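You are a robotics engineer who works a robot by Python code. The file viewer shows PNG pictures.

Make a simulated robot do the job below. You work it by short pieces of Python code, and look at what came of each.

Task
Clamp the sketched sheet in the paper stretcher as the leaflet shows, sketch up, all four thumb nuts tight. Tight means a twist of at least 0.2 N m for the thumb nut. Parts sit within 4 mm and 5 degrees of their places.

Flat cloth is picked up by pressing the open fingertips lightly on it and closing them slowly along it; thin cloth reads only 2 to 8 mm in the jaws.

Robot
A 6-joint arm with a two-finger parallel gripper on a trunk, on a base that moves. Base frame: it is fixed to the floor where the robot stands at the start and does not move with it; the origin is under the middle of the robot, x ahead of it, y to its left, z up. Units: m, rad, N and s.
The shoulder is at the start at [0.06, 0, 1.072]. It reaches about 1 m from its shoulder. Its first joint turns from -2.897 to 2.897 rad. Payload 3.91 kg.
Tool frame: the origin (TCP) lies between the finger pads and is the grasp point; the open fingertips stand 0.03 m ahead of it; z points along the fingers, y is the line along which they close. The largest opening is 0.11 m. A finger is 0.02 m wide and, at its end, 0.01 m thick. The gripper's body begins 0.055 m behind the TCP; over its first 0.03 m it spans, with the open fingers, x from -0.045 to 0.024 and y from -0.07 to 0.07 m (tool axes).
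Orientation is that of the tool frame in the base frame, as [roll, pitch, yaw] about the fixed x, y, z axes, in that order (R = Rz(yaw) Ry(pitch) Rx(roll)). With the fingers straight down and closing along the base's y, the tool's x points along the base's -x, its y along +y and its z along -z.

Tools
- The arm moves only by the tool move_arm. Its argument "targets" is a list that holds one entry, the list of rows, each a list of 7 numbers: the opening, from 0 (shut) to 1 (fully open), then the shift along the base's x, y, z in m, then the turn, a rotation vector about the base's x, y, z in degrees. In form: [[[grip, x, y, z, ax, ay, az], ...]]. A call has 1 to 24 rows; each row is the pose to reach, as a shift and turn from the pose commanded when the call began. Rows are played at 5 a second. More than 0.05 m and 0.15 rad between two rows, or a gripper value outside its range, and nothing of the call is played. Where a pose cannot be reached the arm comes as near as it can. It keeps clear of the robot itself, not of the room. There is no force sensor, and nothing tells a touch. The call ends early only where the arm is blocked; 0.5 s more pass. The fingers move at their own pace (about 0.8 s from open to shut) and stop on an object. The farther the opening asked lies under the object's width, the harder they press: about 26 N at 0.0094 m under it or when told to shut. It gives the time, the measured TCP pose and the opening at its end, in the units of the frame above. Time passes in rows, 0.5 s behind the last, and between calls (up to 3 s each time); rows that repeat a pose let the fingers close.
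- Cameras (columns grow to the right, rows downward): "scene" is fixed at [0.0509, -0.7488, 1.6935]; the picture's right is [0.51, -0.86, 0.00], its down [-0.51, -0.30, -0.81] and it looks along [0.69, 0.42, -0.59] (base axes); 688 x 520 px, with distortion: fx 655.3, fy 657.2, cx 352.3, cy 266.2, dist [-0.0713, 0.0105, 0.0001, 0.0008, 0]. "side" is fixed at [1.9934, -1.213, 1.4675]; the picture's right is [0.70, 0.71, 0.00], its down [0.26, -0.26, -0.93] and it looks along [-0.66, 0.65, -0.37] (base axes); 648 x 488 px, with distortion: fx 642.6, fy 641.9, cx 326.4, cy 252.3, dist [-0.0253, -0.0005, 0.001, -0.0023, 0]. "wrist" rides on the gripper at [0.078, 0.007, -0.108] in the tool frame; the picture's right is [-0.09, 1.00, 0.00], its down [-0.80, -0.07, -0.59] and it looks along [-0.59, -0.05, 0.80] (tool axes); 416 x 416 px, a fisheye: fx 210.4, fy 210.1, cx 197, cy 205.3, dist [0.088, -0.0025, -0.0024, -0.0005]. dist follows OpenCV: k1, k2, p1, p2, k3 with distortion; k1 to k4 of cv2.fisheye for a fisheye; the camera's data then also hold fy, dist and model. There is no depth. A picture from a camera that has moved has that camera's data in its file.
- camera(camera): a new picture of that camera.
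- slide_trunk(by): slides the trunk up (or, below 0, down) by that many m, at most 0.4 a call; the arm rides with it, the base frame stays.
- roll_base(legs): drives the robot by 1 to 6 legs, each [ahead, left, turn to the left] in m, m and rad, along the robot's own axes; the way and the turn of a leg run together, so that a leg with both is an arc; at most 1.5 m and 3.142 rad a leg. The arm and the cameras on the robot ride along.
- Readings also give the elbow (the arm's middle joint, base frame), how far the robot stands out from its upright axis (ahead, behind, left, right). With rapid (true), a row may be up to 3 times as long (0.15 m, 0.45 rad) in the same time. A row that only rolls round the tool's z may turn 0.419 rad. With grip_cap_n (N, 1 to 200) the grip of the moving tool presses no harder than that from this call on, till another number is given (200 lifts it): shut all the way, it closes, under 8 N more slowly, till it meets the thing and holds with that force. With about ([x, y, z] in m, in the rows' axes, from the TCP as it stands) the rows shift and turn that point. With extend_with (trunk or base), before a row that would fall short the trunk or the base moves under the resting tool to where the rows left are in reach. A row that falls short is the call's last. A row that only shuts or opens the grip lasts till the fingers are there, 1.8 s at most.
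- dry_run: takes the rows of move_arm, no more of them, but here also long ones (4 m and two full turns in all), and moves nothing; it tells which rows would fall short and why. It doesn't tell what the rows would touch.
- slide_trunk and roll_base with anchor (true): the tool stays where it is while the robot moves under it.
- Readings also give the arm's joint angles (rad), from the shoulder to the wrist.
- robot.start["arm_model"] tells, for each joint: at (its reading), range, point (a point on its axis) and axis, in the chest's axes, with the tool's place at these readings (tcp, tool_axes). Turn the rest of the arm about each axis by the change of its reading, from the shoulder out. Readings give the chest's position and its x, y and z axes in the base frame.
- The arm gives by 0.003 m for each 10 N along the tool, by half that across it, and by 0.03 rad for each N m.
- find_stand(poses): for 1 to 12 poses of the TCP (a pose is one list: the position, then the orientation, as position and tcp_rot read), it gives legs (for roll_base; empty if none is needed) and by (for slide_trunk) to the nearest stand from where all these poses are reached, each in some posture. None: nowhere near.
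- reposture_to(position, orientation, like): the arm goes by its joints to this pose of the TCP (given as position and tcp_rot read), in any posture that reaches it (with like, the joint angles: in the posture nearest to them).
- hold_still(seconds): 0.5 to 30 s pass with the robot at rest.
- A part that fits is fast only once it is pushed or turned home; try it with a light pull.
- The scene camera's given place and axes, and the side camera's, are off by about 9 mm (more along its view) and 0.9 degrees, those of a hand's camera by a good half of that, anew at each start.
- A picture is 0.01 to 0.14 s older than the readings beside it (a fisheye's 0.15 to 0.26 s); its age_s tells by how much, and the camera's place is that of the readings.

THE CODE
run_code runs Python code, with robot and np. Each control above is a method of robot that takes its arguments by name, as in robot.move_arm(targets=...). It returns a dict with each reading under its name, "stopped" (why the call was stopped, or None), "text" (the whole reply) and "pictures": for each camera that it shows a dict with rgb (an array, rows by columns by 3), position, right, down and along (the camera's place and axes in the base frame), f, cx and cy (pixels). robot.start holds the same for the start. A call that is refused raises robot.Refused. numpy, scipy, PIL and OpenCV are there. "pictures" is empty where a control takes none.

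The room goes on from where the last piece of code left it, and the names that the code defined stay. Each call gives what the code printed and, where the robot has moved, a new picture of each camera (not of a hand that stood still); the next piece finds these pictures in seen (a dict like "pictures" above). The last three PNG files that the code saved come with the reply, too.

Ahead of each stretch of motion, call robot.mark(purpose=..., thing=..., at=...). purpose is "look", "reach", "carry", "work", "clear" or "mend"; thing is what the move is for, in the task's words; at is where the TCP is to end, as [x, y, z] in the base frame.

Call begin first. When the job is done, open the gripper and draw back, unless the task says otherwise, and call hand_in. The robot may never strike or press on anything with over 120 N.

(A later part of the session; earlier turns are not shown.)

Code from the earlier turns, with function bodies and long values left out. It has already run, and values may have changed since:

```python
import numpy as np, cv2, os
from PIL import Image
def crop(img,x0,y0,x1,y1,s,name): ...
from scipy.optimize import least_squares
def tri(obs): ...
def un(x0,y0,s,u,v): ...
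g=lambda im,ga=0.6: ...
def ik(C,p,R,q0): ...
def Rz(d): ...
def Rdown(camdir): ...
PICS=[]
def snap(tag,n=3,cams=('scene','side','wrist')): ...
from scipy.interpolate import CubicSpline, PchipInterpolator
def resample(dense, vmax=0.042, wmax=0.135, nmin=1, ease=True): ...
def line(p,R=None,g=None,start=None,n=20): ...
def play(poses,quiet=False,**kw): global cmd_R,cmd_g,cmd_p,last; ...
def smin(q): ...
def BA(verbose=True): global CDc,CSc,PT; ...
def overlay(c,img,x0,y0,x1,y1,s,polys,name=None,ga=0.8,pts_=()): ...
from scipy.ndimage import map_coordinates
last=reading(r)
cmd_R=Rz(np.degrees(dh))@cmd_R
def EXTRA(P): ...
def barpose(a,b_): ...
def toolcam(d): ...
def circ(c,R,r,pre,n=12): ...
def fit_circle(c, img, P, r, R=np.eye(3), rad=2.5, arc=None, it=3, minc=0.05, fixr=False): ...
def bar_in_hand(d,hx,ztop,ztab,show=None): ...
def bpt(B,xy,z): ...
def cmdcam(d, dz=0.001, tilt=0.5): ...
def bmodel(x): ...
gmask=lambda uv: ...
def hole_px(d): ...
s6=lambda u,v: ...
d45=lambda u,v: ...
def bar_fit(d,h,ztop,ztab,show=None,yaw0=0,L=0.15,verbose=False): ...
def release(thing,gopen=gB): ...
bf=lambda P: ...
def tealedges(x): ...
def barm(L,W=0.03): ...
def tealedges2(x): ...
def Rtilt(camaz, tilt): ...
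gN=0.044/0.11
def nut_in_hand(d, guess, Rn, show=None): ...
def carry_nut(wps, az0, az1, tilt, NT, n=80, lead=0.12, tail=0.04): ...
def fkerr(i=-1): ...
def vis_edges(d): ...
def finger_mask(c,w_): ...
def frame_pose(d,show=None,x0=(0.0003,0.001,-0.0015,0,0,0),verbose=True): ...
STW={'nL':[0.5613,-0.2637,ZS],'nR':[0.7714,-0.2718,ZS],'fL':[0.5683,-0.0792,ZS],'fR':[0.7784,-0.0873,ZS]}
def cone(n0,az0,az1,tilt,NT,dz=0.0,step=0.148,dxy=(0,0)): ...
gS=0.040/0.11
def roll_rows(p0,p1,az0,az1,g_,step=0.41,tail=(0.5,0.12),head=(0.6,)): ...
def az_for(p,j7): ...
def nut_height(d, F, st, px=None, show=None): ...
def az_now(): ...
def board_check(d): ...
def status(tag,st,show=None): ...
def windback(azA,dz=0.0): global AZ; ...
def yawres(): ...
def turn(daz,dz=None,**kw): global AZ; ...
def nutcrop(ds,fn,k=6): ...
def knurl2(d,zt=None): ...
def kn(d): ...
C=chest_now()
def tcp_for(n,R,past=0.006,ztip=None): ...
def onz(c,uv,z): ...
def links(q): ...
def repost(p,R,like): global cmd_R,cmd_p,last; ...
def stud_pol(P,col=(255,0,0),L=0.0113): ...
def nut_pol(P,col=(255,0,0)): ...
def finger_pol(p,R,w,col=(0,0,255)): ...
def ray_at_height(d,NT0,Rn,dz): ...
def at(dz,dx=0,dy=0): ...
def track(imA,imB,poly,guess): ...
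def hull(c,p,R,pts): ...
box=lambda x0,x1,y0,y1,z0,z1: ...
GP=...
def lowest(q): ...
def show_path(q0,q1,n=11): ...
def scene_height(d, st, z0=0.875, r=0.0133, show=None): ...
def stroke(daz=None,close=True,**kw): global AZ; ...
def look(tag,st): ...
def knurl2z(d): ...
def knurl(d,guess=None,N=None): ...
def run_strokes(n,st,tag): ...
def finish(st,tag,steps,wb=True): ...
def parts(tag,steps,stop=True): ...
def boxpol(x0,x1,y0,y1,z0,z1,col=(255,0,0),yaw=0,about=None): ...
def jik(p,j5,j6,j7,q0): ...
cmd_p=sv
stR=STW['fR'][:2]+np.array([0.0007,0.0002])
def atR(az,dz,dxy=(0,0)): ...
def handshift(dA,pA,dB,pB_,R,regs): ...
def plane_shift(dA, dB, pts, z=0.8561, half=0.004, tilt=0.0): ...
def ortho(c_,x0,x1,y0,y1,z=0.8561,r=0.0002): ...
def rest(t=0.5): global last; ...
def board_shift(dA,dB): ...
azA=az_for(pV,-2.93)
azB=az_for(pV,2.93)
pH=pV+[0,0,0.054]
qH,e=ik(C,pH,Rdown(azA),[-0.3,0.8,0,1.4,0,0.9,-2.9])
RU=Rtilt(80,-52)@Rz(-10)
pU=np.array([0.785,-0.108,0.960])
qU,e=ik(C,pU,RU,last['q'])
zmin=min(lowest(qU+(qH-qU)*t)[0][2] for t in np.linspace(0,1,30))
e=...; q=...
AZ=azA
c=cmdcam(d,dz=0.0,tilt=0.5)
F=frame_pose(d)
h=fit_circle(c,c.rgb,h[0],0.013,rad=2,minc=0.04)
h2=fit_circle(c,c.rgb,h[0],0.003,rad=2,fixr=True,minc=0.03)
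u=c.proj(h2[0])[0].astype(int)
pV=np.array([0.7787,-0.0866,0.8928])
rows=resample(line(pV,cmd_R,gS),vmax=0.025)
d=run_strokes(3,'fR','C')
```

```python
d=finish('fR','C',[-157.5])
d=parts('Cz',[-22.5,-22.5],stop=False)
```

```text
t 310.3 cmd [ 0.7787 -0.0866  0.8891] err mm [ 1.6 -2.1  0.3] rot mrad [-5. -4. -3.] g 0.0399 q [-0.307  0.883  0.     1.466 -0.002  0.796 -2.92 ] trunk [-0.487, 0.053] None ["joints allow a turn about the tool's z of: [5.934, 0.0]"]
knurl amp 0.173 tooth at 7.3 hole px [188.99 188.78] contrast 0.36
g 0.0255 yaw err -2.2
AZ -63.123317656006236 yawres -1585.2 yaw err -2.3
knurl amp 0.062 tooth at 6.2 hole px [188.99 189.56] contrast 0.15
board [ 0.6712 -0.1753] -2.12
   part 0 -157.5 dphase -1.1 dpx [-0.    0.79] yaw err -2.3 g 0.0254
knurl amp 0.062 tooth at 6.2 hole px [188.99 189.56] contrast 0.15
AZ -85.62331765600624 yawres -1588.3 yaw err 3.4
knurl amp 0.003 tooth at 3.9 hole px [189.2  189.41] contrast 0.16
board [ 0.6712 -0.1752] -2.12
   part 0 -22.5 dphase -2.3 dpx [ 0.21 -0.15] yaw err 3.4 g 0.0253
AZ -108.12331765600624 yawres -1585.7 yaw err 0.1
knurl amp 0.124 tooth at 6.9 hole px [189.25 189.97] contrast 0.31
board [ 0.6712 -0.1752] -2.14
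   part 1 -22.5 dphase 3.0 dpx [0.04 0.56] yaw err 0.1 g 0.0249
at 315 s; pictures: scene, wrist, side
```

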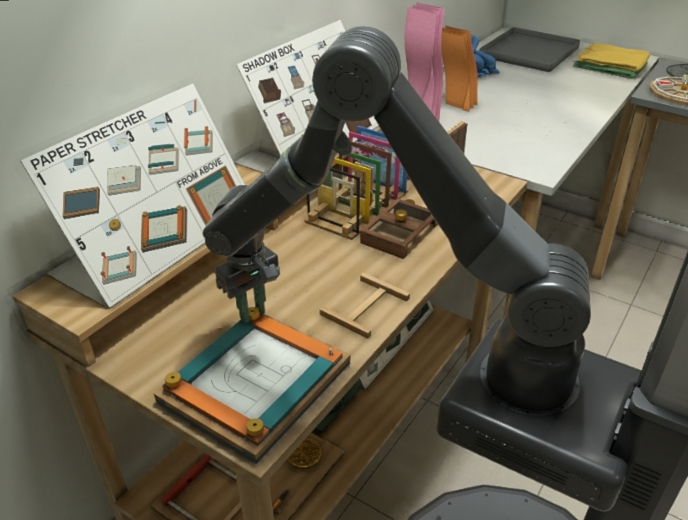

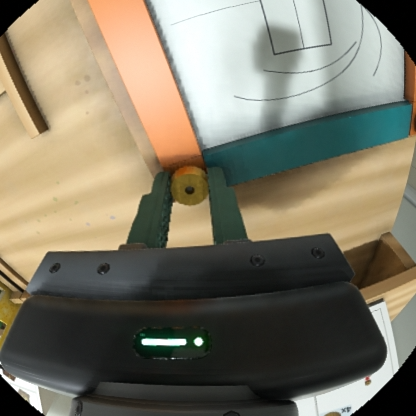

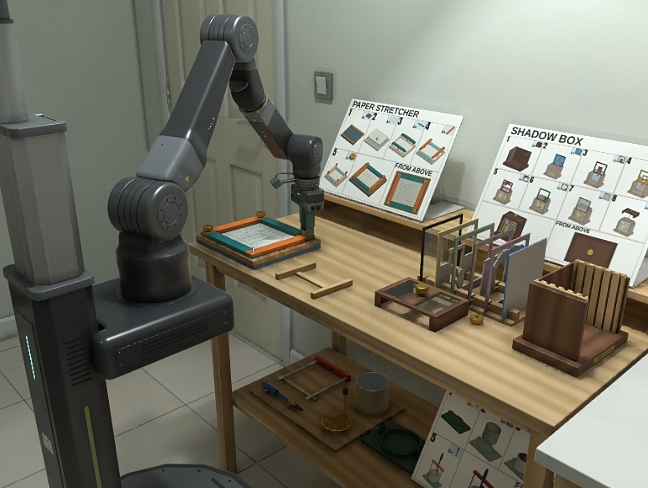

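```python
d=parts('Cy',[-11.25,-22.5,-22.5],stop=False)
```

```text
knurl amp 0.124 tooth at 6.9 hole px [189.25 189.97] contrast 0.31
AZ -119.37331765600624 yawres -1593.1 yaw err 7.5
knurl amp 0.168 tooth at -4.1 hole px [189.32 190.59] contrast 0.34
board [ 0.6712 -0.1752] -2.11
   part 0 -11.25 dphase 3.9 dpx [0.07 0.62] yaw err 7.5 g 0.0254
AZ -141.87331765600624 yawres -1579.3 yaw err -4.8
knurl amp 0.164 tooth at 2.1 hole px [189.25 190.34] contrast 0.41
board [ 0.6712 -0.1752] -2.12
   part 1 -22.5 dphase 6.2 dpx [-0.07 -0.25] yaw err -4.8 g 0.0255
AZ -164.37331765600624 yawres -1589.3 yaw err 1.9
knurl amp 0.209 tooth at -6.1 hole px [189.12 189.47] contrast 0.17
board [ 0.6712 -0.1752] -2.12
   part 2 -22.5 dphase 6.8 dpx [-0.12 -0.87] yaw err 1.9 g 0.0257
at 318 s; pictures: scene, wrist, side
```

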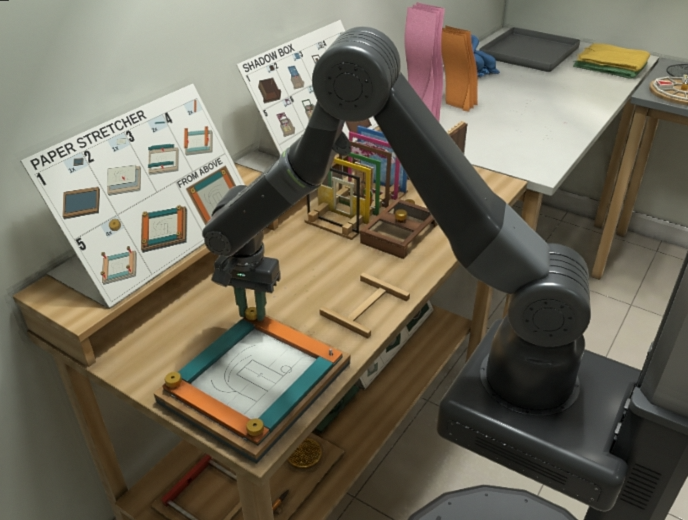

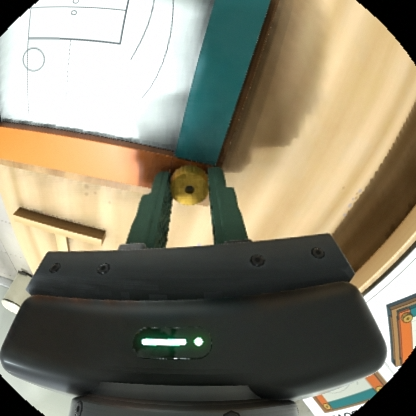

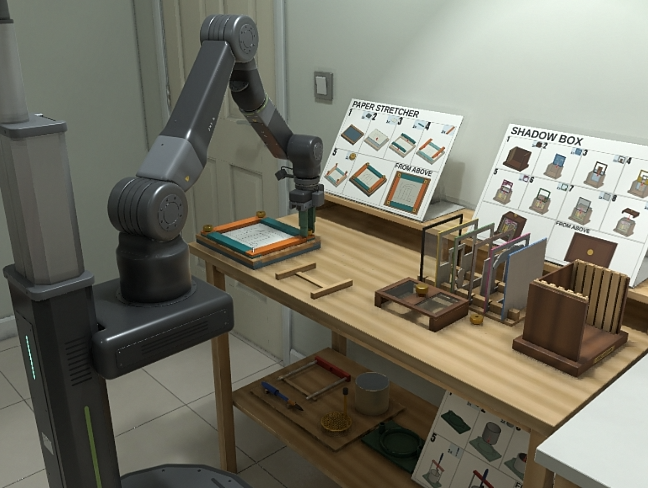

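```python
nD=np.array([1.356,-0.1345,0.8345]); RD=Rtilt(-65,20); gD=0.036/0.11
def tcpD(n,R): 
    tip=np.r_[n[:2],0.8185+0.0015+0.01*abs(R[2,0])]; tip[:2]+=R[:2,2]/abs(R[2,2])*(0.829-tip[2]); return tip-0.03*R[:,2]
pD=tcpD(nD,RD); print(pD,RD.T@(nD-pD))
pHD=pD-0.062*RD[:,2]
rows=[(cmd_p.copy(),cmd_R,gS),(cmd_p+[0,0,0.012],cmd_R,gS),(cmd_p+[0,0,0.034],cmd_R,gS)]
st=rows[-1]
P=np.array([st[0],st[0]+[0.035,-0.015,0.025],[0.98,-0.175,0.965],[1.17,-0.205,0.965],[1.32,-0.195,0.955],pHD]); u=np.r_[0,np.cumsum(np.linalg.norm(np.diff(P,axis=0),axis=1))]; f=PchipInterpolator(u/u[-1],P)
dense=[]
for t in np.linspace(0,1,100):
    s_=min(1,t/0.92); dense.append((f(t),Rtilt(AZ+(-65-AZ)*s_,20*np.clip((t-0.15)/0.77,0,1)),gD))
rows+=resample(dense,vmax=0.046,wmax=0.14)
rows=rows[:-1]+[(rows[-1][0]+(rows[-2][0]-rows[-1][0])*0.12,rows[-1][1],gD),rows[-1]]
q=last['q']
for p,R,_ in rows:
    q,e=ik(C,p,R,q); W=GP@R.T+p; m=W[:,2]<1.0; print((p+0.03*R[:,2]).round(3),q.round(2),'%.3f'%smin(q),'max y %.3f max x %.3f'%(W[m,1].max(),W[m,0].max()))
W=GP@RD.T+pD; m=W[:,2]<0.99; print('at grasp: max y',W[m,1].max(),'max x',W[m,0].max())
dS=snap('D_pre',n=6,cams=('scene','side'))
overlay(CDc,dS['side'].rgb,400,260,560,360,7,nut_pol(nD)+finger_pol(pD,RD,0.036),'a.png',ga=0.7)
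```

```text
[ 1.35947803 -0.14195866  0.85161098] [-0.00188111 -0.          0.01889379]
[ 0.779 -0.087  0.859] [-0.3   0.89  0.    1.46  0.    0.79  1.59] 0.128 max y -0.013 max x 0.827
[ 0.779 -0.087  0.871] [-0.3   0.87  0.    1.46  0.    0.81  1.59] 0.130 max y -0.013 max x 0.827
[ 0.779 -0.087  0.893] [-0.3   0.83  0.    1.45  0.    0.86  1.59] 0.134 max y -0.013 max x 0.821
[ 0.794 -0.093  0.906] [-0.28  0.79  0.    1.48  0.    0.87  1.5 ] 0.135 max y -0.019 max x 0.840
[ 0.831 -0.109  0.921] [-0.22  0.73  0.    1.54  0.    0.87  1.31] 0.135 max y -0.074 max x 0.855
[ 0.87  -0.129  0.928] [-0.15  0.69  0.    1.6  -0.01  0.85  1.11] 0.131 max y -0.095 max x 0.897
[ 0.909 -0.147  0.932] [-0.08  0.64  0.    1.68 -0.04  0.8   0.94] 0.123 max y -0.115 max x 0.939
[ 0.95  -0.164  0.934] [ 0.01  0.61  0.    1.73 -0.06  0.74  0.75] 0.114 max y -0.134 max x 0.982
[ 0.992 -0.175  0.935] [ 0.1   0.6   0.    1.76 -0.07  0.69  0.53] 0.107 max y -0.148 max x 1.026
[ 1.035 -0.184  0.935] [ 0.21  0.6   0.    1.77 -0.05  0.65  0.29] 0.101 max y -0.160 max x 1.070
[ 1.078 -0.191  0.935] [0.32 0.6  0.   1.75 0.   0.63 0.01] 0.098 max y -0.170 max x 1.113
[ 1.121 -0.196  0.936] [ 0.43  0.62  0.    1.7   0.08  0.64 -0.28] 0.101 max y -0.180 max x 1.156
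[ 1.164 -0.198  0.936] [ 0.53  0.66  0.    1.62  0.16  0.67 -0.58] 0.107 max y -0.186 max x 1.198
[ 1.207 -0.197  0.935] [ 0.63  0.7   0.    1.52  0.24  0.73 -0.84] 0.119 max y -0.186 max x 1.241
[ 1.249 -0.194  0.934] [ 0.71  0.77  0.    1.4   0.3   0.82 -1.07] 0.133 max y -0.179 max x 1.286
[ 1.291 -0.19   0.93 ] [ 0.79  0.84  0.    1.26  0.35  0.92 -1.28] 0.148 max y -0.171 max x 1.329
[ 1.326 -0.183  0.923] [ 0.84  0.92  0.    1.11  0.38  1.03 -1.45] 0.143 max y -0.161 max x 1.411
[ 1.353 -0.163  0.897] [ 0.84  1.03  0.    0.98  0.39  1.07 -1.47] 0.135 max y -0.139 max x 1.438
[ 1.363 -0.153  0.884] [ 0.84  1.07  0.    0.93  0.39  1.07 -1.47] 0.131 max y -0.130 max x 1.448
[ 1.364 -0.152  0.882] [ 0.84  1.08  0.    0.92  0.39  1.08 -1.47] 0.130 max y -0.128 max x 1.449
at grasp: max y -0.10898442016585011 max x 1.448350562337759
at 318 s; pictures: a.png
```

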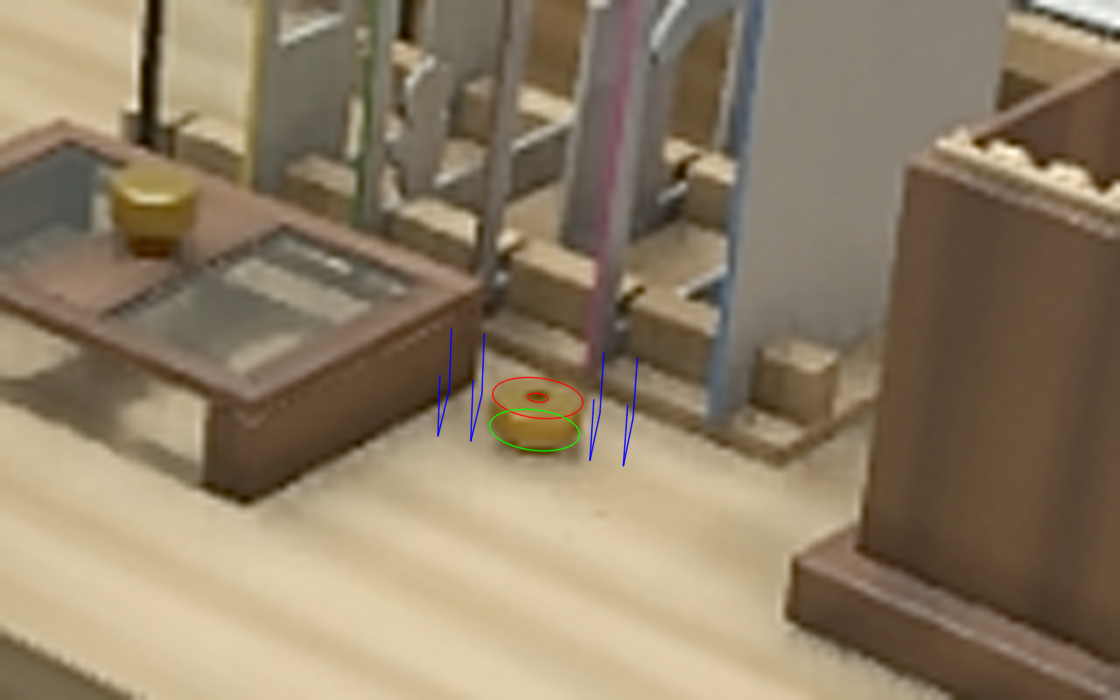

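```python
robot.mark(purpose='reach',thing='thumb nut between the lid and the rack',at=pD.tolist())
play(rows)
d=snap('D_hover',n=5); crop(g(d['wrist'].rgb,0.7),110,80,280,250,6,'a.png')
```

```text
t 323.4 cmd [ 1.3684 -0.1612  0.9099] err mm [ 0.9 -1.4  1.9] rot mrad [-3. -2. -7.] g 0.0357 q [ 0.84   1.066  0.     0.935  0.382  1.068 -1.459] trunk [-0.487, 0.053] None ["joints allow a turn about the tool's z of: [4.363, -1.396]"]
at 323 s; pictures: scene, wrist, side, a.png
```

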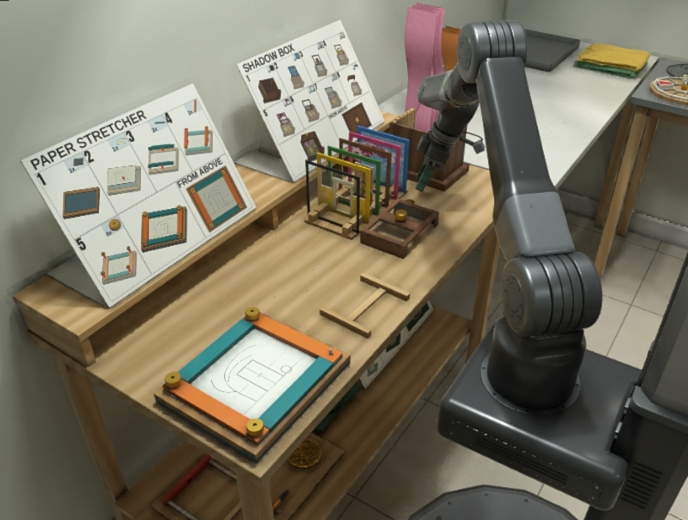

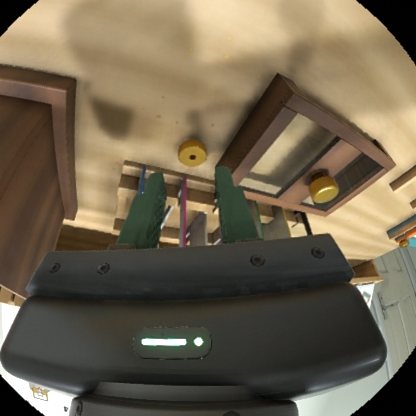

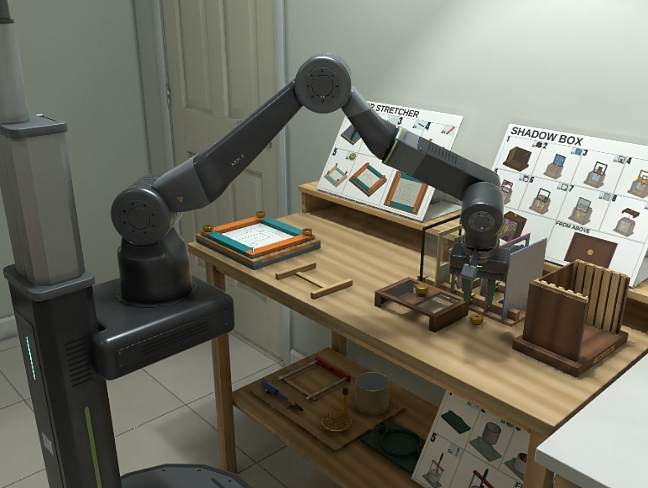

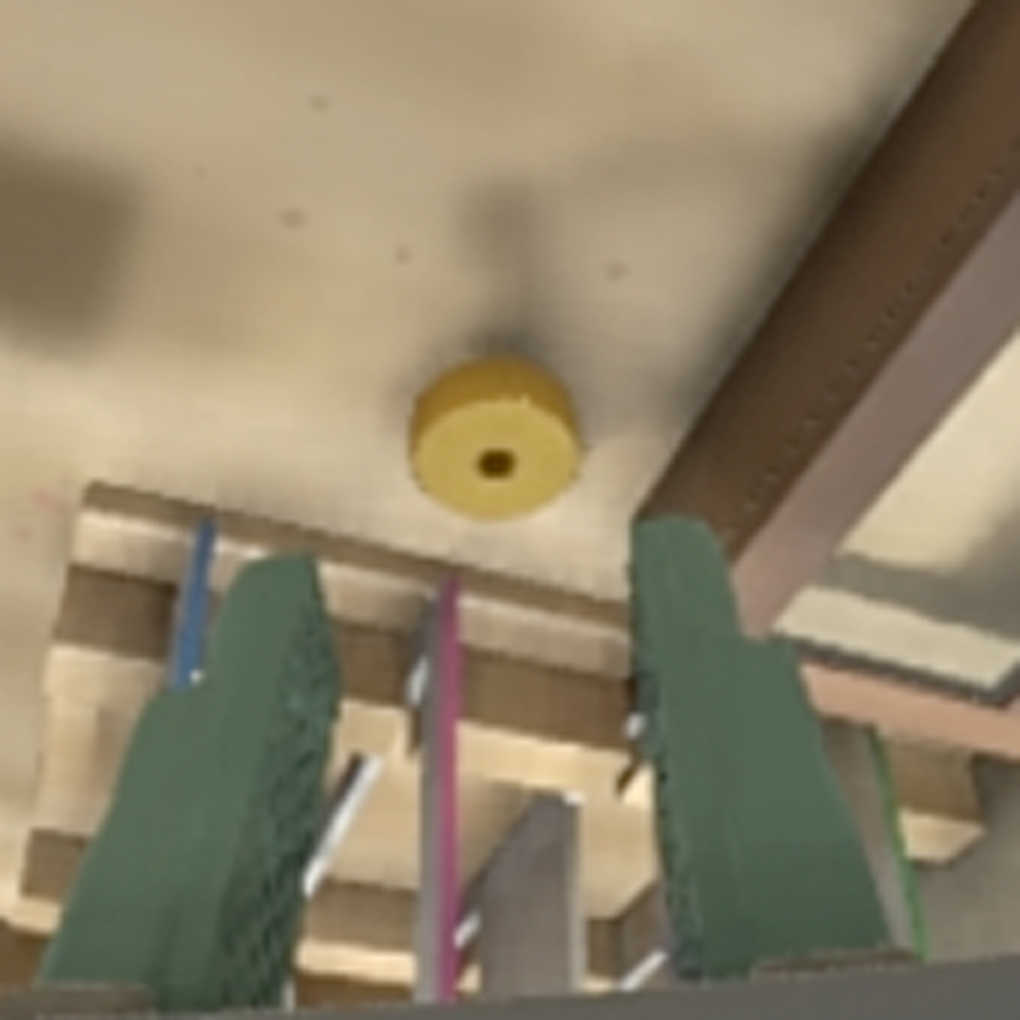

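```python
c=cmdcam(d,dz=0.0,tilt=0.5); U=lambda u,v:un(110,80,6,u,v)
PD=onz(c,U(495,463),0.8340); print('nut',PD.round(4))
sD=CDc.proj(nD)[0]; print(tri([(c,U(495,463)),(CDc,sD+[-0.2,0.1])]))
print('lid foot',[onz(c,U(u,v),0.8185).round(4) for u,v in ((645,505),(800,265),(975,3))])
print('lid top',[onz(c,U(u,v),0.8545).round(4) for u,v in ((738,562),(880,370),(1015,190))])
print('rack base',[onz(c,U(u,v),0.8185).round(4) for u,v in ((92,482),(400,553),(625,605))])
# frames' near edges: vertical lines, from their foot
for nm,a,b_ in (('pink',(455,575),(445,990)),('blue',(210,522),(182,685))):
    print(nm,[onz(c,U(*a),z).round(4) for z in (0.823,0.828)])
pD=tcpD(PD,RD)+0.0015*(-RD[:,1] if (-RD[:,1])[0]>0 else RD[:,1]); print(pD,RD[:,1])
W=np.array([pD+RD@[x,y,z] for x in (-0.01,0.01) for y,z in ((0.028,0.03),(0.033,0.003),(-0.028,0.03),(-0.033,0.003))]); print(W.round(4))
W=np.array([pD+RD@[x,y,z] for x,y,z in ((-0.024,-0.056,-0.055),(-0.024,-0.07,-0.055),(-0.045,-0.02,-0.055),(-0.045,-0.02,-0.08))]); print(W.round(4))
overlay(c,c.rgb,150,120,250,200,11,nut_pol(PD)+finger_pol(pD,RD,0.036),'a.png',ga=0.7)
```

```text
nut [ 1.354  -0.1332  0.834 ]
(array([ 1.35354458, -0.13147928,  0.83219332]), [array([-0.2,  0.1]), array([-0.1,  0. ])])
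lid foot [array([ 1.3192, -0.1185,  0.8185]), array([ 1.3183, -0.1749,  0.8185]), array([ 1.3169, -0.2228,  0.8185])]
lid top [array([ 1.3191, -0.1436,  0.8545]), array([ 1.3188, -0.1835,  0.8545]), array([ 1.3182, -0.2137,  0.8545])]
rack base [array([ 1.4166, -0.0949,  0.8185]), array([ 1.3583, -0.0925,  0.8185]), array([ 1.3112, -0.0914,  0.8185])]
pink [array([ 1.348 , -0.0943,  0.823 ]), array([ 1.3497, -0.0996,  0.828 ])]
blue [array([ 1.3945, -0.0952,  0.823 ]), array([ 1.3948, -0.1004,  0.828 ])]
[ 1.35885078 -0.14004688  0.85161098] [-0.90630779 -0.42261826  0.        ]
[[ 1.3252 -0.1341  0.8268]
 [ 1.3245 -0.1445  0.8522]
 [ 1.3759 -0.1104  0.8268]
 [ 1.3844 -0.1167  0.8522]
 [ 1.3331 -0.1511  0.82  ]
 [ 1.3325 -0.1616  0.8454]
 [ 1.3839 -0.1274  0.82  ]
 [ 1.3923 -0.1337  0.8454]]
[[ 1.408  -0.113   0.9115]
 [ 1.4207 -0.1071  0.9115]
 [ 1.3671 -0.1103  0.9187]
 [ 1.3707 -0.1181  0.9422]]
at 323 s; pictures: a.png
```

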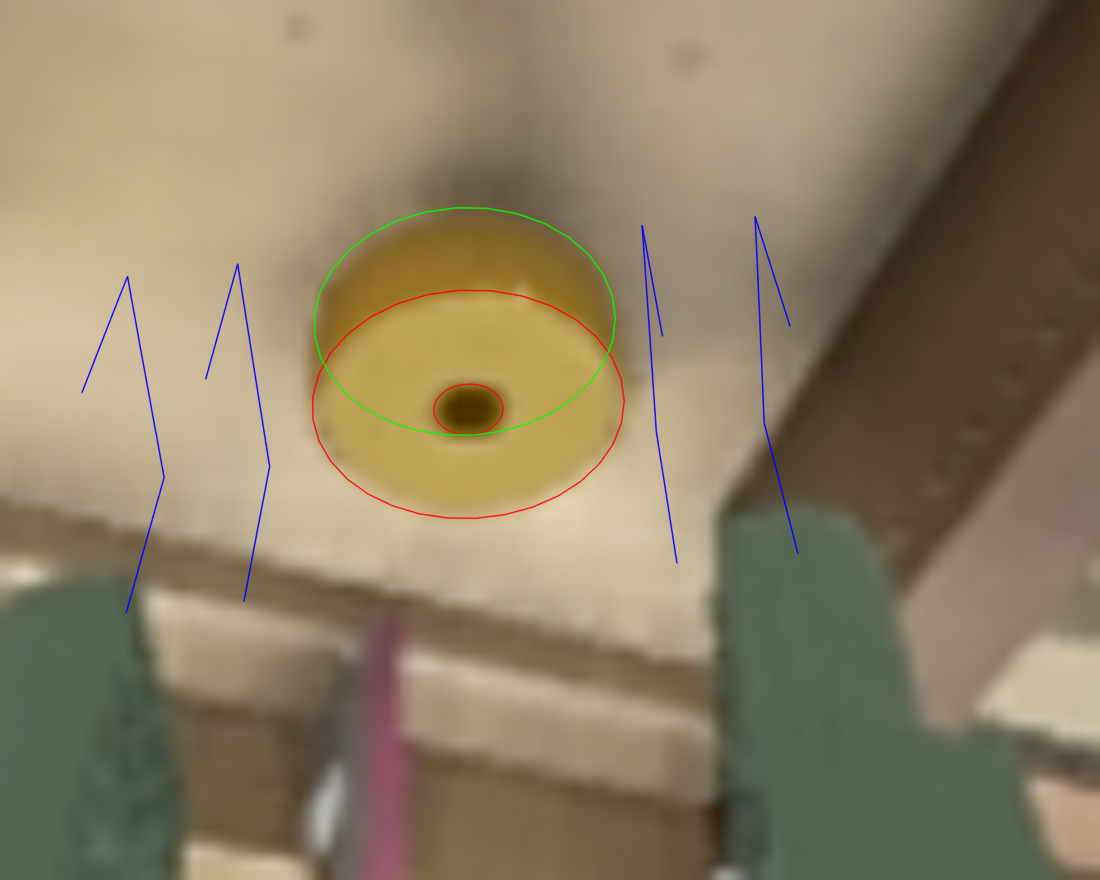

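```python
PD=np.array([1.3539,-0.1328,0.8336]); pD=tcpD(PD,RD)-0.0006*RD[:,1]+[0,0,-0.0004]
robot.mark(purpose='reach',thing='thumb nut between the lid and the rack',at=pD.tolist())
rows=[(pD-s_*RD[:,2],RD,gD) for s_ in (0.05,0.03,0.014,0.005,0.001,0.0)]+[(pD,RD,0.0)]
play(rows)
d=snap('D_grip',n=5); RnD=RD.T.copy(); pDpick=pD.copy(); NT=RD.T@(PD-pD); NT[1]=0; print(NT)
NTm=nut_in_hand(d,NT,RnD,show='b.png')
overlay(CDc,d['side'].rgb,440,270,520,340,12,nut_pol(PD),'a.png',ga=0.7)
```

```text
t 325.4 cmd [ 1.3579 -0.14    0.8512] err mm [-0.  -1.2  0.9] rot mrad [-3.  0. -6.] g 0.0251 q [ 0.805  1.164  0.     0.918  0.398  0.984 -1.461] trunk [-0.487, 0.053] None ["joints allow a turn about the tool's z of: [4.363, -1.396]"]
[-0.0017101   0.          0.01936364]
nut top in tool [-0.0019 -0.0004  0.0194] r 0.0031 40 px [188.96 190.09]
at 325 s; pictures: scene, wrist, side, b.png, a.png
```

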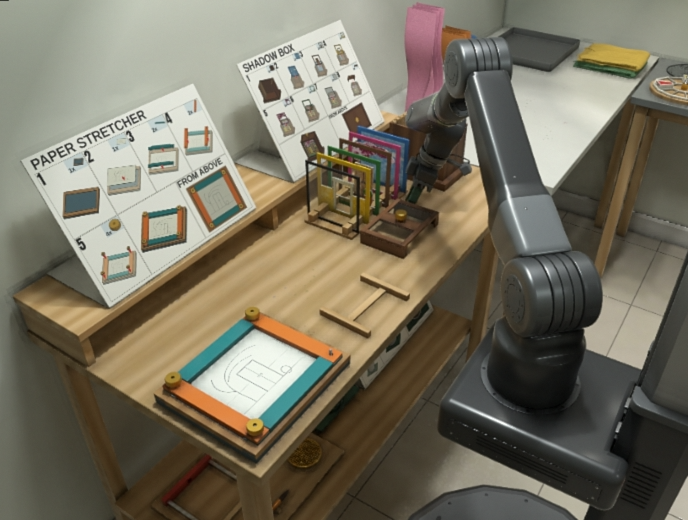

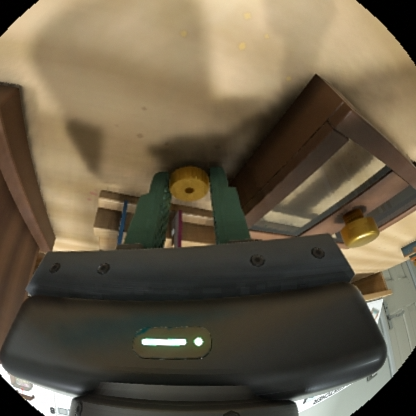

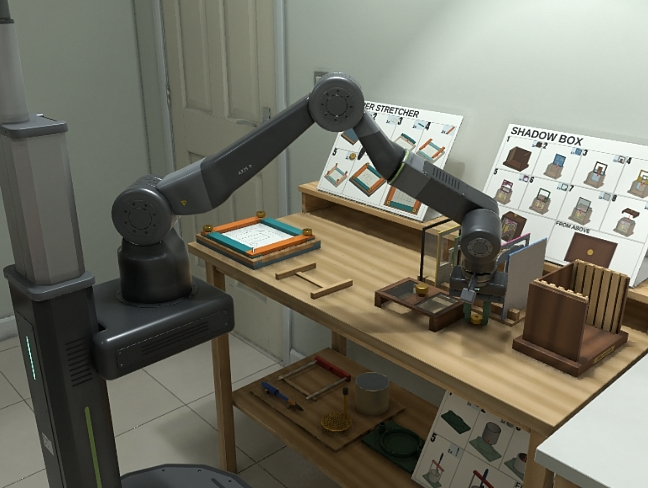

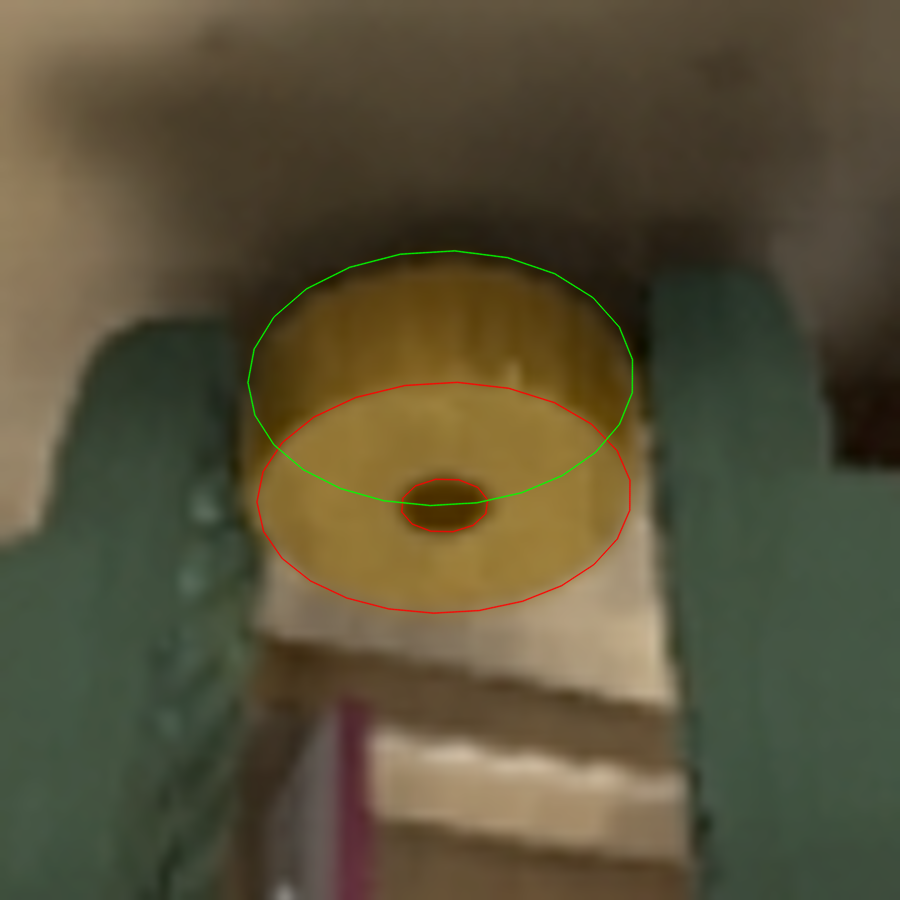

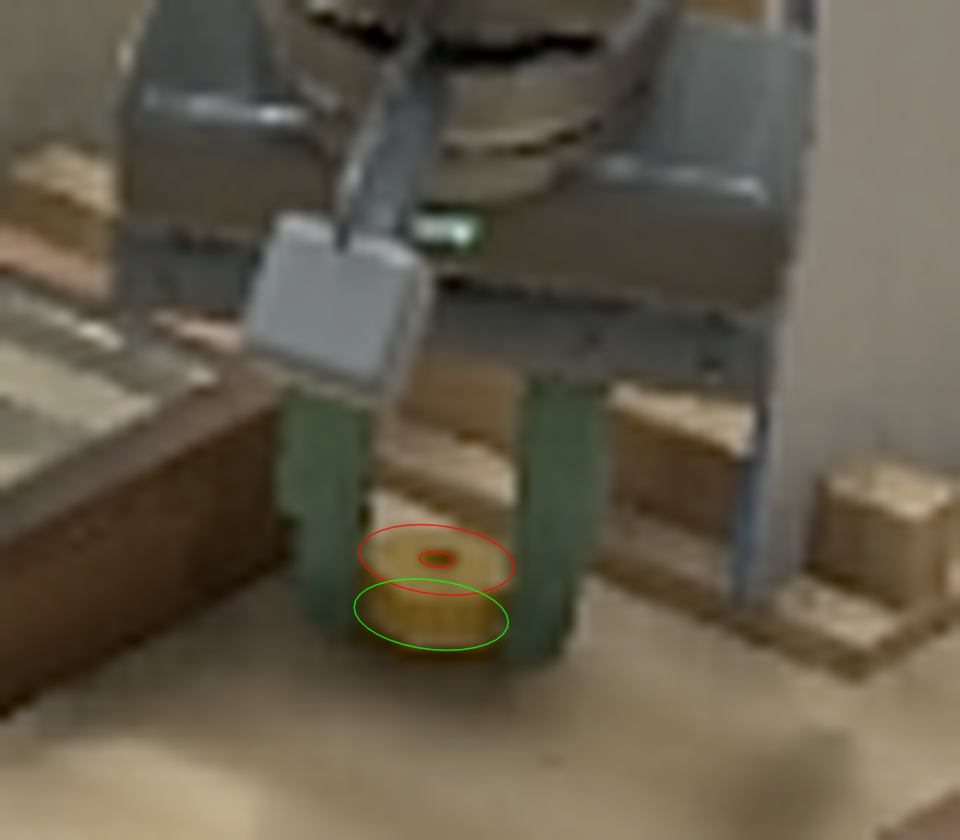

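```python
NT=NTm.copy(); NT[1]=0
sL=np.array([0.7718,-0.2711,0.8674]); nH=sL+[0,0,0.016+0.011]
azA=az_for(np.r_[sL[:2],0.8928],-2.93); azB=az_for(np.r_[sL[:2],0.8928],2.93); print(azA,azB)
azL=90.0
n0=cmd_p+cmd_R@NT
wps=[n0-0.03*RD[:,2],n0-0.06*RD[:,2]+[-0.003,-0.004,0],np.array([1.335,-0.195,0.918]),np.array([1.22,-0.245,0.928]),np.array([1.0,-0.268,0.928]),np.array([0.83,-0.271,0.918]),np.array([0.782,-0.271,0.905]),nH]
dense=carry_nut(wps,-65,azL,20,NT,n=120,lead=0.10,tail=0.03)
rows=resample(dense,vmax=0.044,wmax=0.143)
rows=rows[:-1]+[(rows[-1][0]+(rows[-2][0]-rows[-1][0])*0.12,rows[-1][1],0.0),rows[-1]]
q=last['q']; ok=True
for p,R,_ in rows:
    q,e=ik(C,p,R,q); W=GP@R.T+p; m=W[:,2]<0.995; print((p+R@NT).round(3),q.round(2),'%.4f %.3f'%(e,smin(q)),'max y %.3f max x %.3f'%(W[m,1].max(),W[m,0].max())); ok&=(e<1e-5 and abs(q[6])<2.95)
print(ok,len(rows))
```

```text
104.89695806329468 -230.85630988336774
[ 1.358 -0.139  0.854] [ 0.82  1.14  0.    0.91  0.4   1.02 -1.47] 0.0000 0.129 max y -0.114 max x 1.450
[ 1.36  -0.158  0.893] [ 0.84  1.07  0.    0.95  0.39  1.06 -1.47] 0.0000 0.132 max y -0.132 max x 1.444
[ 1.345 -0.184  0.913] [ 0.86  1.01  0.    1.01  0.39  1.11 -1.62] 0.0000 0.137 max y -0.150 max x 1.431
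[ 1.325 -0.203  0.92 ] [ 0.87  0.97  0.    1.07  0.39  1.14 -1.76] 0.0000 0.142 max y -0.172 max x 1.418
[ 1.298 -0.219  0.924] [ 0.86  0.92  0.    1.15  0.38  1.15 -1.9 ] 0.0000 0.147 max y -0.186 max x 1.403
[ 1.267 -0.232  0.927] [ 0.83  0.88  0.    1.24  0.37  1.15 -2.02] 0.0000 0.152 max y -0.197 max x 1.347
[ 1.234 -0.242  0.928] [ 0.8   0.84  0.    1.31  0.36  1.15 -2.13] 0.0000 0.157 max y -0.199 max x 1.309
[ 1.203 -0.248  0.928] [ 0.76  0.81  0.    1.38  0.34  1.14 -2.23] 0.0000 0.160 max y -0.195 max x 1.271
[ 1.172 -0.253  0.928] [ 0.71  0.78  0.    1.44  0.32  1.13 -2.32] 0.0000 0.163 max y -0.191 max x 1.232
[ 1.141 -0.257  0.928] [ 0.65  0.76  0.    1.5   0.31  1.12 -2.4 ] 0.0000 0.166 max y -0.187 max x 1.191
[ 1.108 -0.261  0.928] [ 0.59  0.73  0.    1.56  0.29  1.11 -2.47] 0.0000 0.168 max y -0.185 max x 1.167
[ 1.076 -0.264  0.928] [ 0.52  0.71  0.    1.61  0.27  1.1  -2.54] 0.0000 0.170 max y -0.183 max x 1.143
[ 1.044 -0.266  0.928] [ 0.44  0.69  0.    1.66  0.25  1.08 -2.6 ] 0.0000 0.170 max y -0.182 max x 1.118
[ 1.012 -0.268  0.928] [ 0.35  0.67  0.    1.7   0.24  1.07 -2.65] 0.0000 0.170 max y -0.182 max x 1.091
[ 0.98  -0.269  0.928] [ 0.26  0.65  0.    1.73  0.22  1.06 -2.69] 0.0000 0.169 max y -0.183 max x 1.063
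[ 0.948 -0.269  0.927] [ 0.16  0.64  0.    1.76  0.21  1.05 -2.73] 0.0000 0.168 max y -0.186 max x 1.033
[ 0.916 -0.27   0.925] [ 0.06  0.64  0.    1.78  0.2   1.04 -2.76] 0.0000 0.167 max y -0.190 max x 1.001
[ 0.884 -0.271  0.923] [-0.05  0.64  0.    1.79  0.18  1.03 -2.8 ] 0.0000 0.166 max y -0.149 max x 0.968
[ 0.852 -0.271  0.92 ] [-0.15  0.65  0.    1.79  0.17  1.02 -2.83] 0.0000 0.165 max y -0.144 max x 0.933
[ 0.82  -0.271  0.917] [-0.25  0.66  0.    1.79  0.15  1.02 -2.86] 0.0000 0.165 max y -0.142 max x 0.897
[ 0.788 -0.271  0.908] [-0.35  0.69  0.    1.77  0.14  1.01 -2.89] 0.0000 0.164 max y -0.142 max x 0.859
[ 0.774 -0.271  0.896] [-0.39  0.72  0.    1.76  0.15  0.99 -2.88] 0.0000 0.164 max y -0.143 max x 0.844
[ 0.772 -0.271  0.894] [-0.39  0.73  0.    1.76  0.15  0.98 -2.87] 0.0000 0.163 max y -0.143 max x 0.842
True 23
at 325 s; pictures: none, as the robot has not moved
```

```python
RL=Rtilt(azL,20)
robot.mark(purpose='carry',thing='thumb nut to the near right stud',at=(sL+[0,0,0.009]-RL@NT).tolist())
play(rows); rest()
d=snap('D_over',n=6); NTm=nut_in_hand(d,NT,RnD,show='b.png')
crop(g(d['wrist'].rgb,0.8),140,115,240,215,10,'a.png')
```

```text
t 331.1 cmd [ 0.7718 -0.2627  0.912 ] err mm [-0.9 -1.4  1.1] rot mrad [-2. -5. -9.] g 0.0251 q [-0.398  0.723  0.     1.763  0.154  0.988 -2.855] trunk [-0.487, 0.053] None ["joints allow a turn about the tool's z of: [5.76, 0.0]"]
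err mm [-0.9 -1.4  1.1] rot [-2. -5. -9.]
nut top in tool [-0.002  -0.      0.0195] r 0.0030 40 px [189.48 190.12]
at 332 s; pictures: scene, wrist, side, b.png, a.png
```

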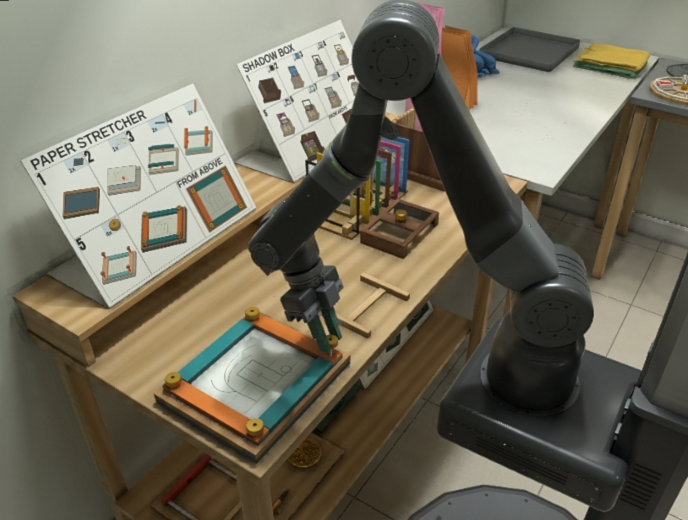

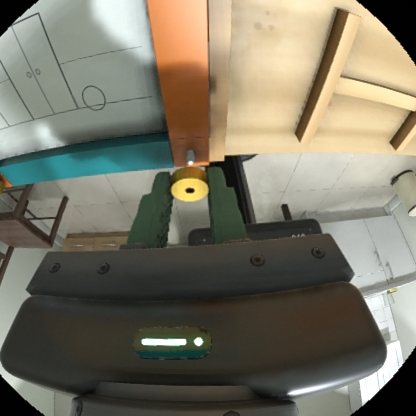

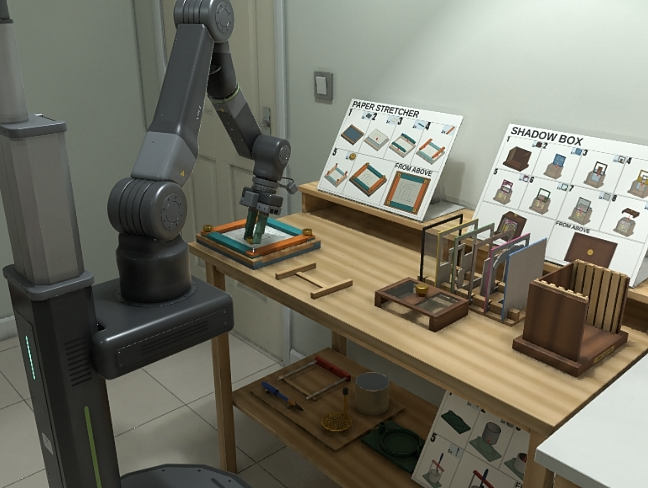

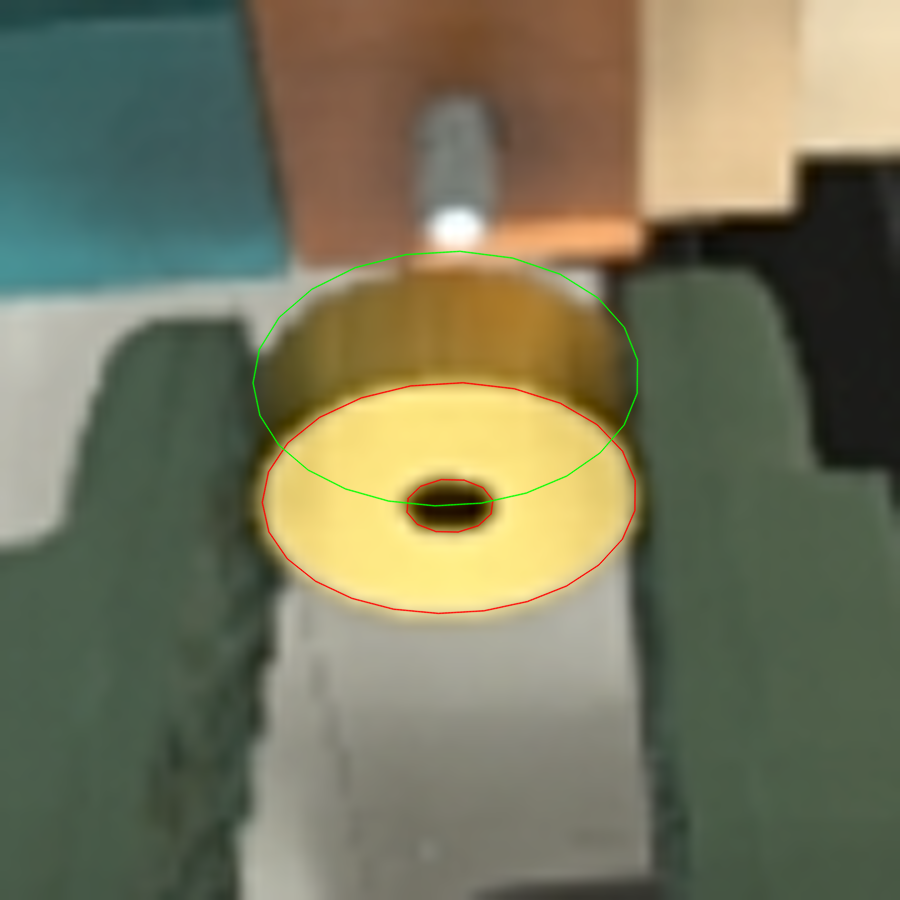

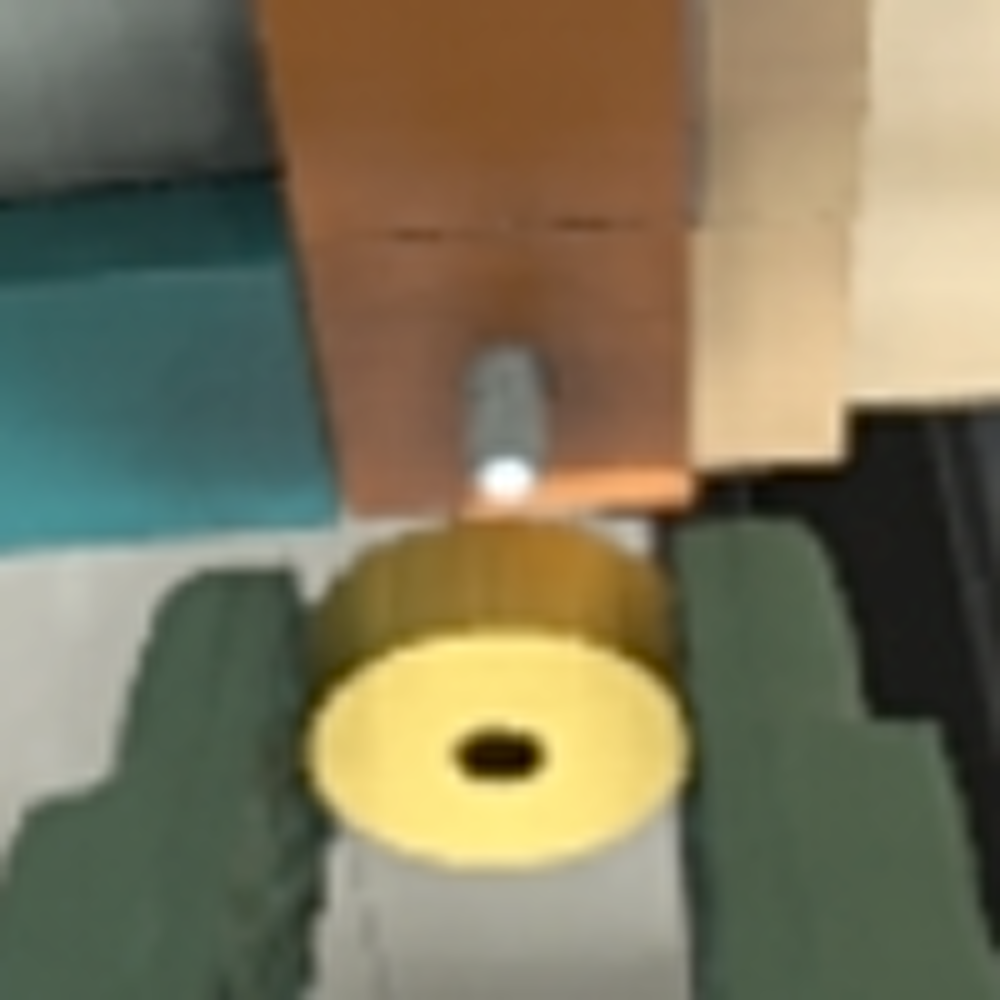

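```python
dOver=d; pOver=cmd_p.copy()
c=cmdcam(d,dz=0.0,tilt=0.0); uS=un(140,115,10,506,479); uN=c.proj(cmd_p+cmd_R@NTm)[0]
F=frame_pose(d); print(F(np.r_[STW['nR'][:2],0.8684]))
S=onz(c,uS,0.8674); print('stud',S.round(4),'nut',(cmd_p+cmd_R@NTm).round(4))
stN=STW['nR'][:2]+np.array([0.0008,0.0])
off=np.r_[stN,0.8684]-S; print(off)
Pn=cmd_p+cmd_R@NTm+off; u=CSc.proj(Pn)[0].astype(int); print(u)
o1=overlay(CSc,d['scene'].rgb,u[0]-12,u[1]-9,u[0]+12,u[1]+19,24,[],ga=0.8)
o2=overlay(CSc,d['scene'].rgb,u[0]-12,u[1]-9,u[0]+12,u[1]+19,24,nut_pol(Pn)+stud_pol(S+off),ga=0.8)
dG=[x for x in PICS if x['tag']=='D_grip'][0]
o3=overlay(CSc,dG['scene'].rgb,u[0]-12,u[1]-9,u[0]+12,u[1]+19,24,stud_pol(S+off),ga=0.8)
v=CDc.proj(Pn)[0].astype(int)
o4=overlay(CDc,d['side'].rgb,v[0]-12,v[1]-9,v[0]+12,v[1]+19,24,nut_pol(Pn)+stud_pol(S+off),ga=0.8)
Image.fromarray(np.vstack([np.hstack([o1,o2]),np.hstack([o3,o4])])).save('a.png')
```

```text
frame shift mm [ 1.4 -1.2 -2.7] mrad [1.  5.7 1.3] n 121 med px 0.16
[ 0.77223987 -0.27285787  0.86559751]
stud [ 0.7729 -0.271   0.8674] nut [ 0.7718 -0.2712  0.8944]
[-0.00074753 -0.00083509  0.001     ]
[329 339]
at 332 s; pictures: a.png
```

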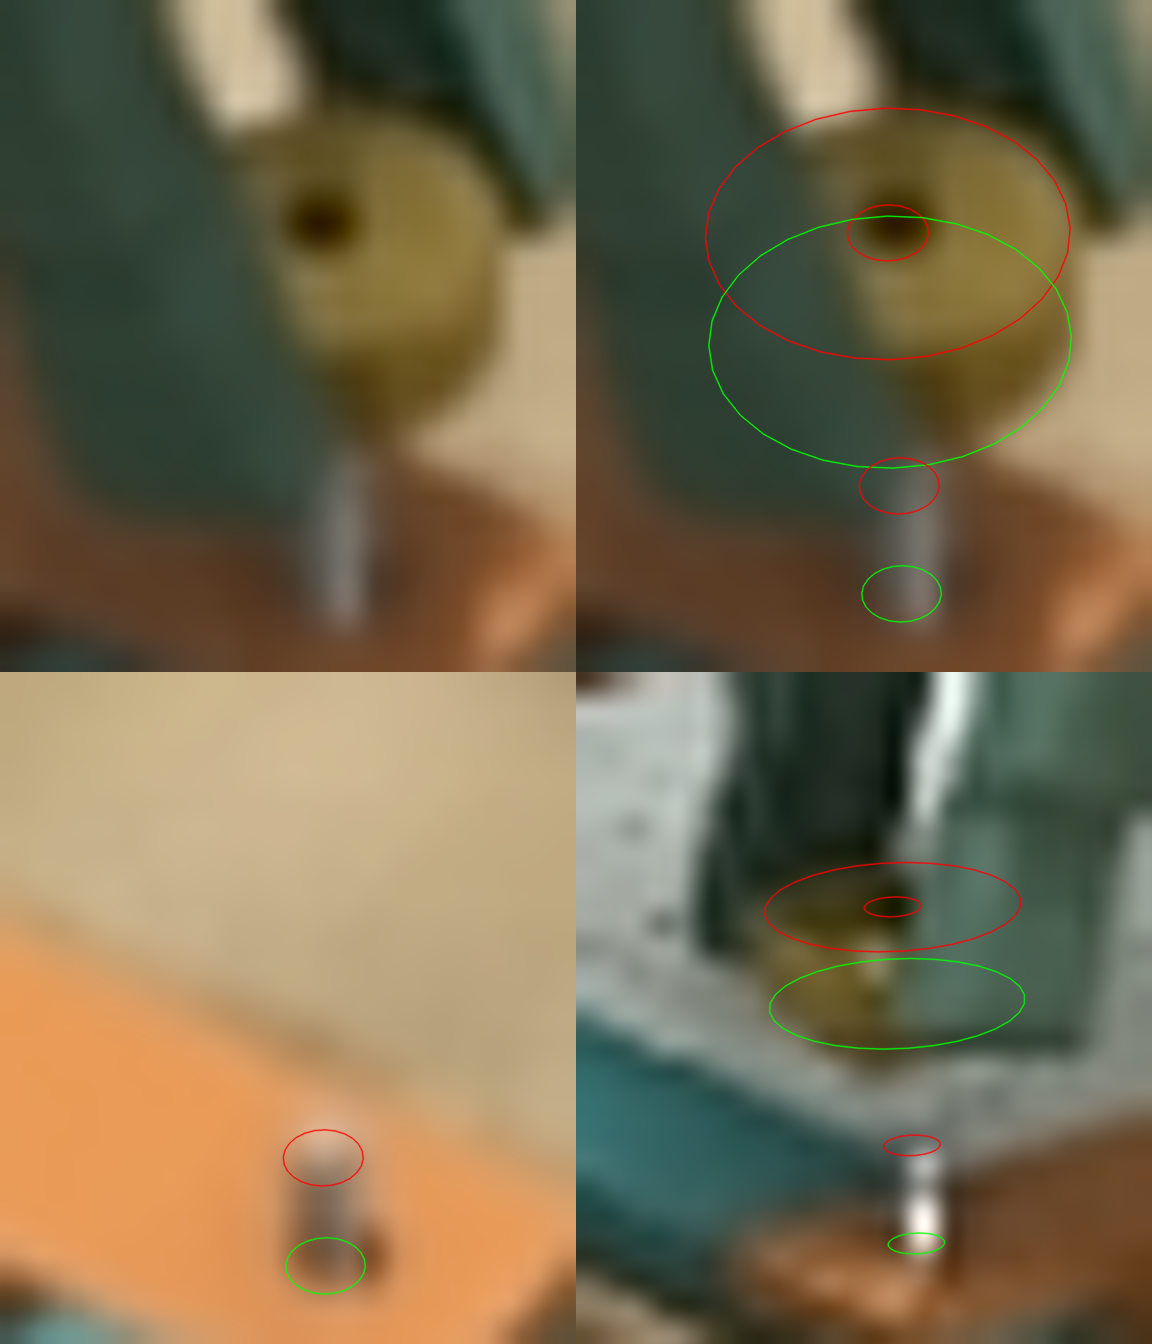

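```python
def hole_px(im,P):
    u=CSc.proj(P)[0]; L=im.astype(np.float32)[...,:2].sum(2); yy,xx=np.mgrid[int(round(u[1]))-3:int(round(u[1]))+4,int(round(u[0]))-3:int(round(u[0]))+4]; v=L[yy,xx]
    m=((xx-u[0])/3.3)**2+((yy-u[1])/2.8)**2<1
    f=lambda x:(x[2]+x[5]*(xx-u[0])+x[6]*(yy-u[1])-x[3]*np.exp(-((xx-x[0])/1.35)**2-((yy-x[1])/1.1)**2)-v)[m]
    return least_squares(f,[u[0],u[1],v.max(),v.max()-v.min(),0,0,0]).x[:2]
def stud_side(im,st):
    # sideways offset (mm, along the picture's right) of a bare stud's shaft from st
    out=[]
    for z in (0.861,0.863,0.865):
        u=CSc.proj(np.r_[st[:2],z])[0]; xs=u[0]+np.arange(-4.5,4.51,0.1); ch=im[...,0].astype(float)-im[...,2]
        p=map_coordinates(ch,[np.full_like(xs,u[1]),xs],order=3); bg=np.interp(xs,xs[[3,-4]],[p[:6].mean(),p[-6:].mean()]); w=np.maximum((bg-p)/bg-0.15,0); out.append((w*xs).sum()/w.sum()-u[0])
    return np.mean(out),np.std(out)
def avg(tags): return np.mean([x['scene'].rgb.astype(float) for x in PICS if x['tag'] in tags],0)
for k,bare,on,z,dx in (('fL',('B_pre','B_grip'),('D_hover','D_grip'),0.8731,0.0005),('fR',('B_hover','B_hover2','free'),('D_hover','D_grip'),0.8731,0.0003)):
    st=STW[k][:2]; s_=stud_side(avg(bare),st); P=np.r_[st+[dx,0],z]; hp=hole_px(avg(on),P)-CSc.proj(P)[0]; print(k,'bare stud px',np.round(s_,2),'hole px',hp.round(2))
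s_=stud_side(avg(('D_hover','D_grip')),stN); hp=hole_px(dOver['scene'].rgb,Pn)-CSc.proj(Pn)[0]; print('nR bare',np.round(s_,2),'hole',hp.round(2))
J=np.stack([(CSc.proj(Pn+dd_*1e-3)[0]-CSc.proj(Pn)[0]) for dd_ in np.eye(3)],1); Dw=c.ray(uN)[0]; Dw=Dw/-Dw[1]; print('ray',Dw.round(2),'px per mm south',(J@Dw).round(2))
```

```text
fL bare stud px [0.22 0.02] hole px [ 0.08 -0.03]
fR bare stud px [0.37 0.03] hole px [ 0.26 -0.13]
nR bare [0.26 0.04] hole [ 0.62 -0.5 ]
ray [-0.09 -1.   -0.78] px per mm south [0.45 0.56]
at 332 s; pictures: none, as the robot has not moved
```

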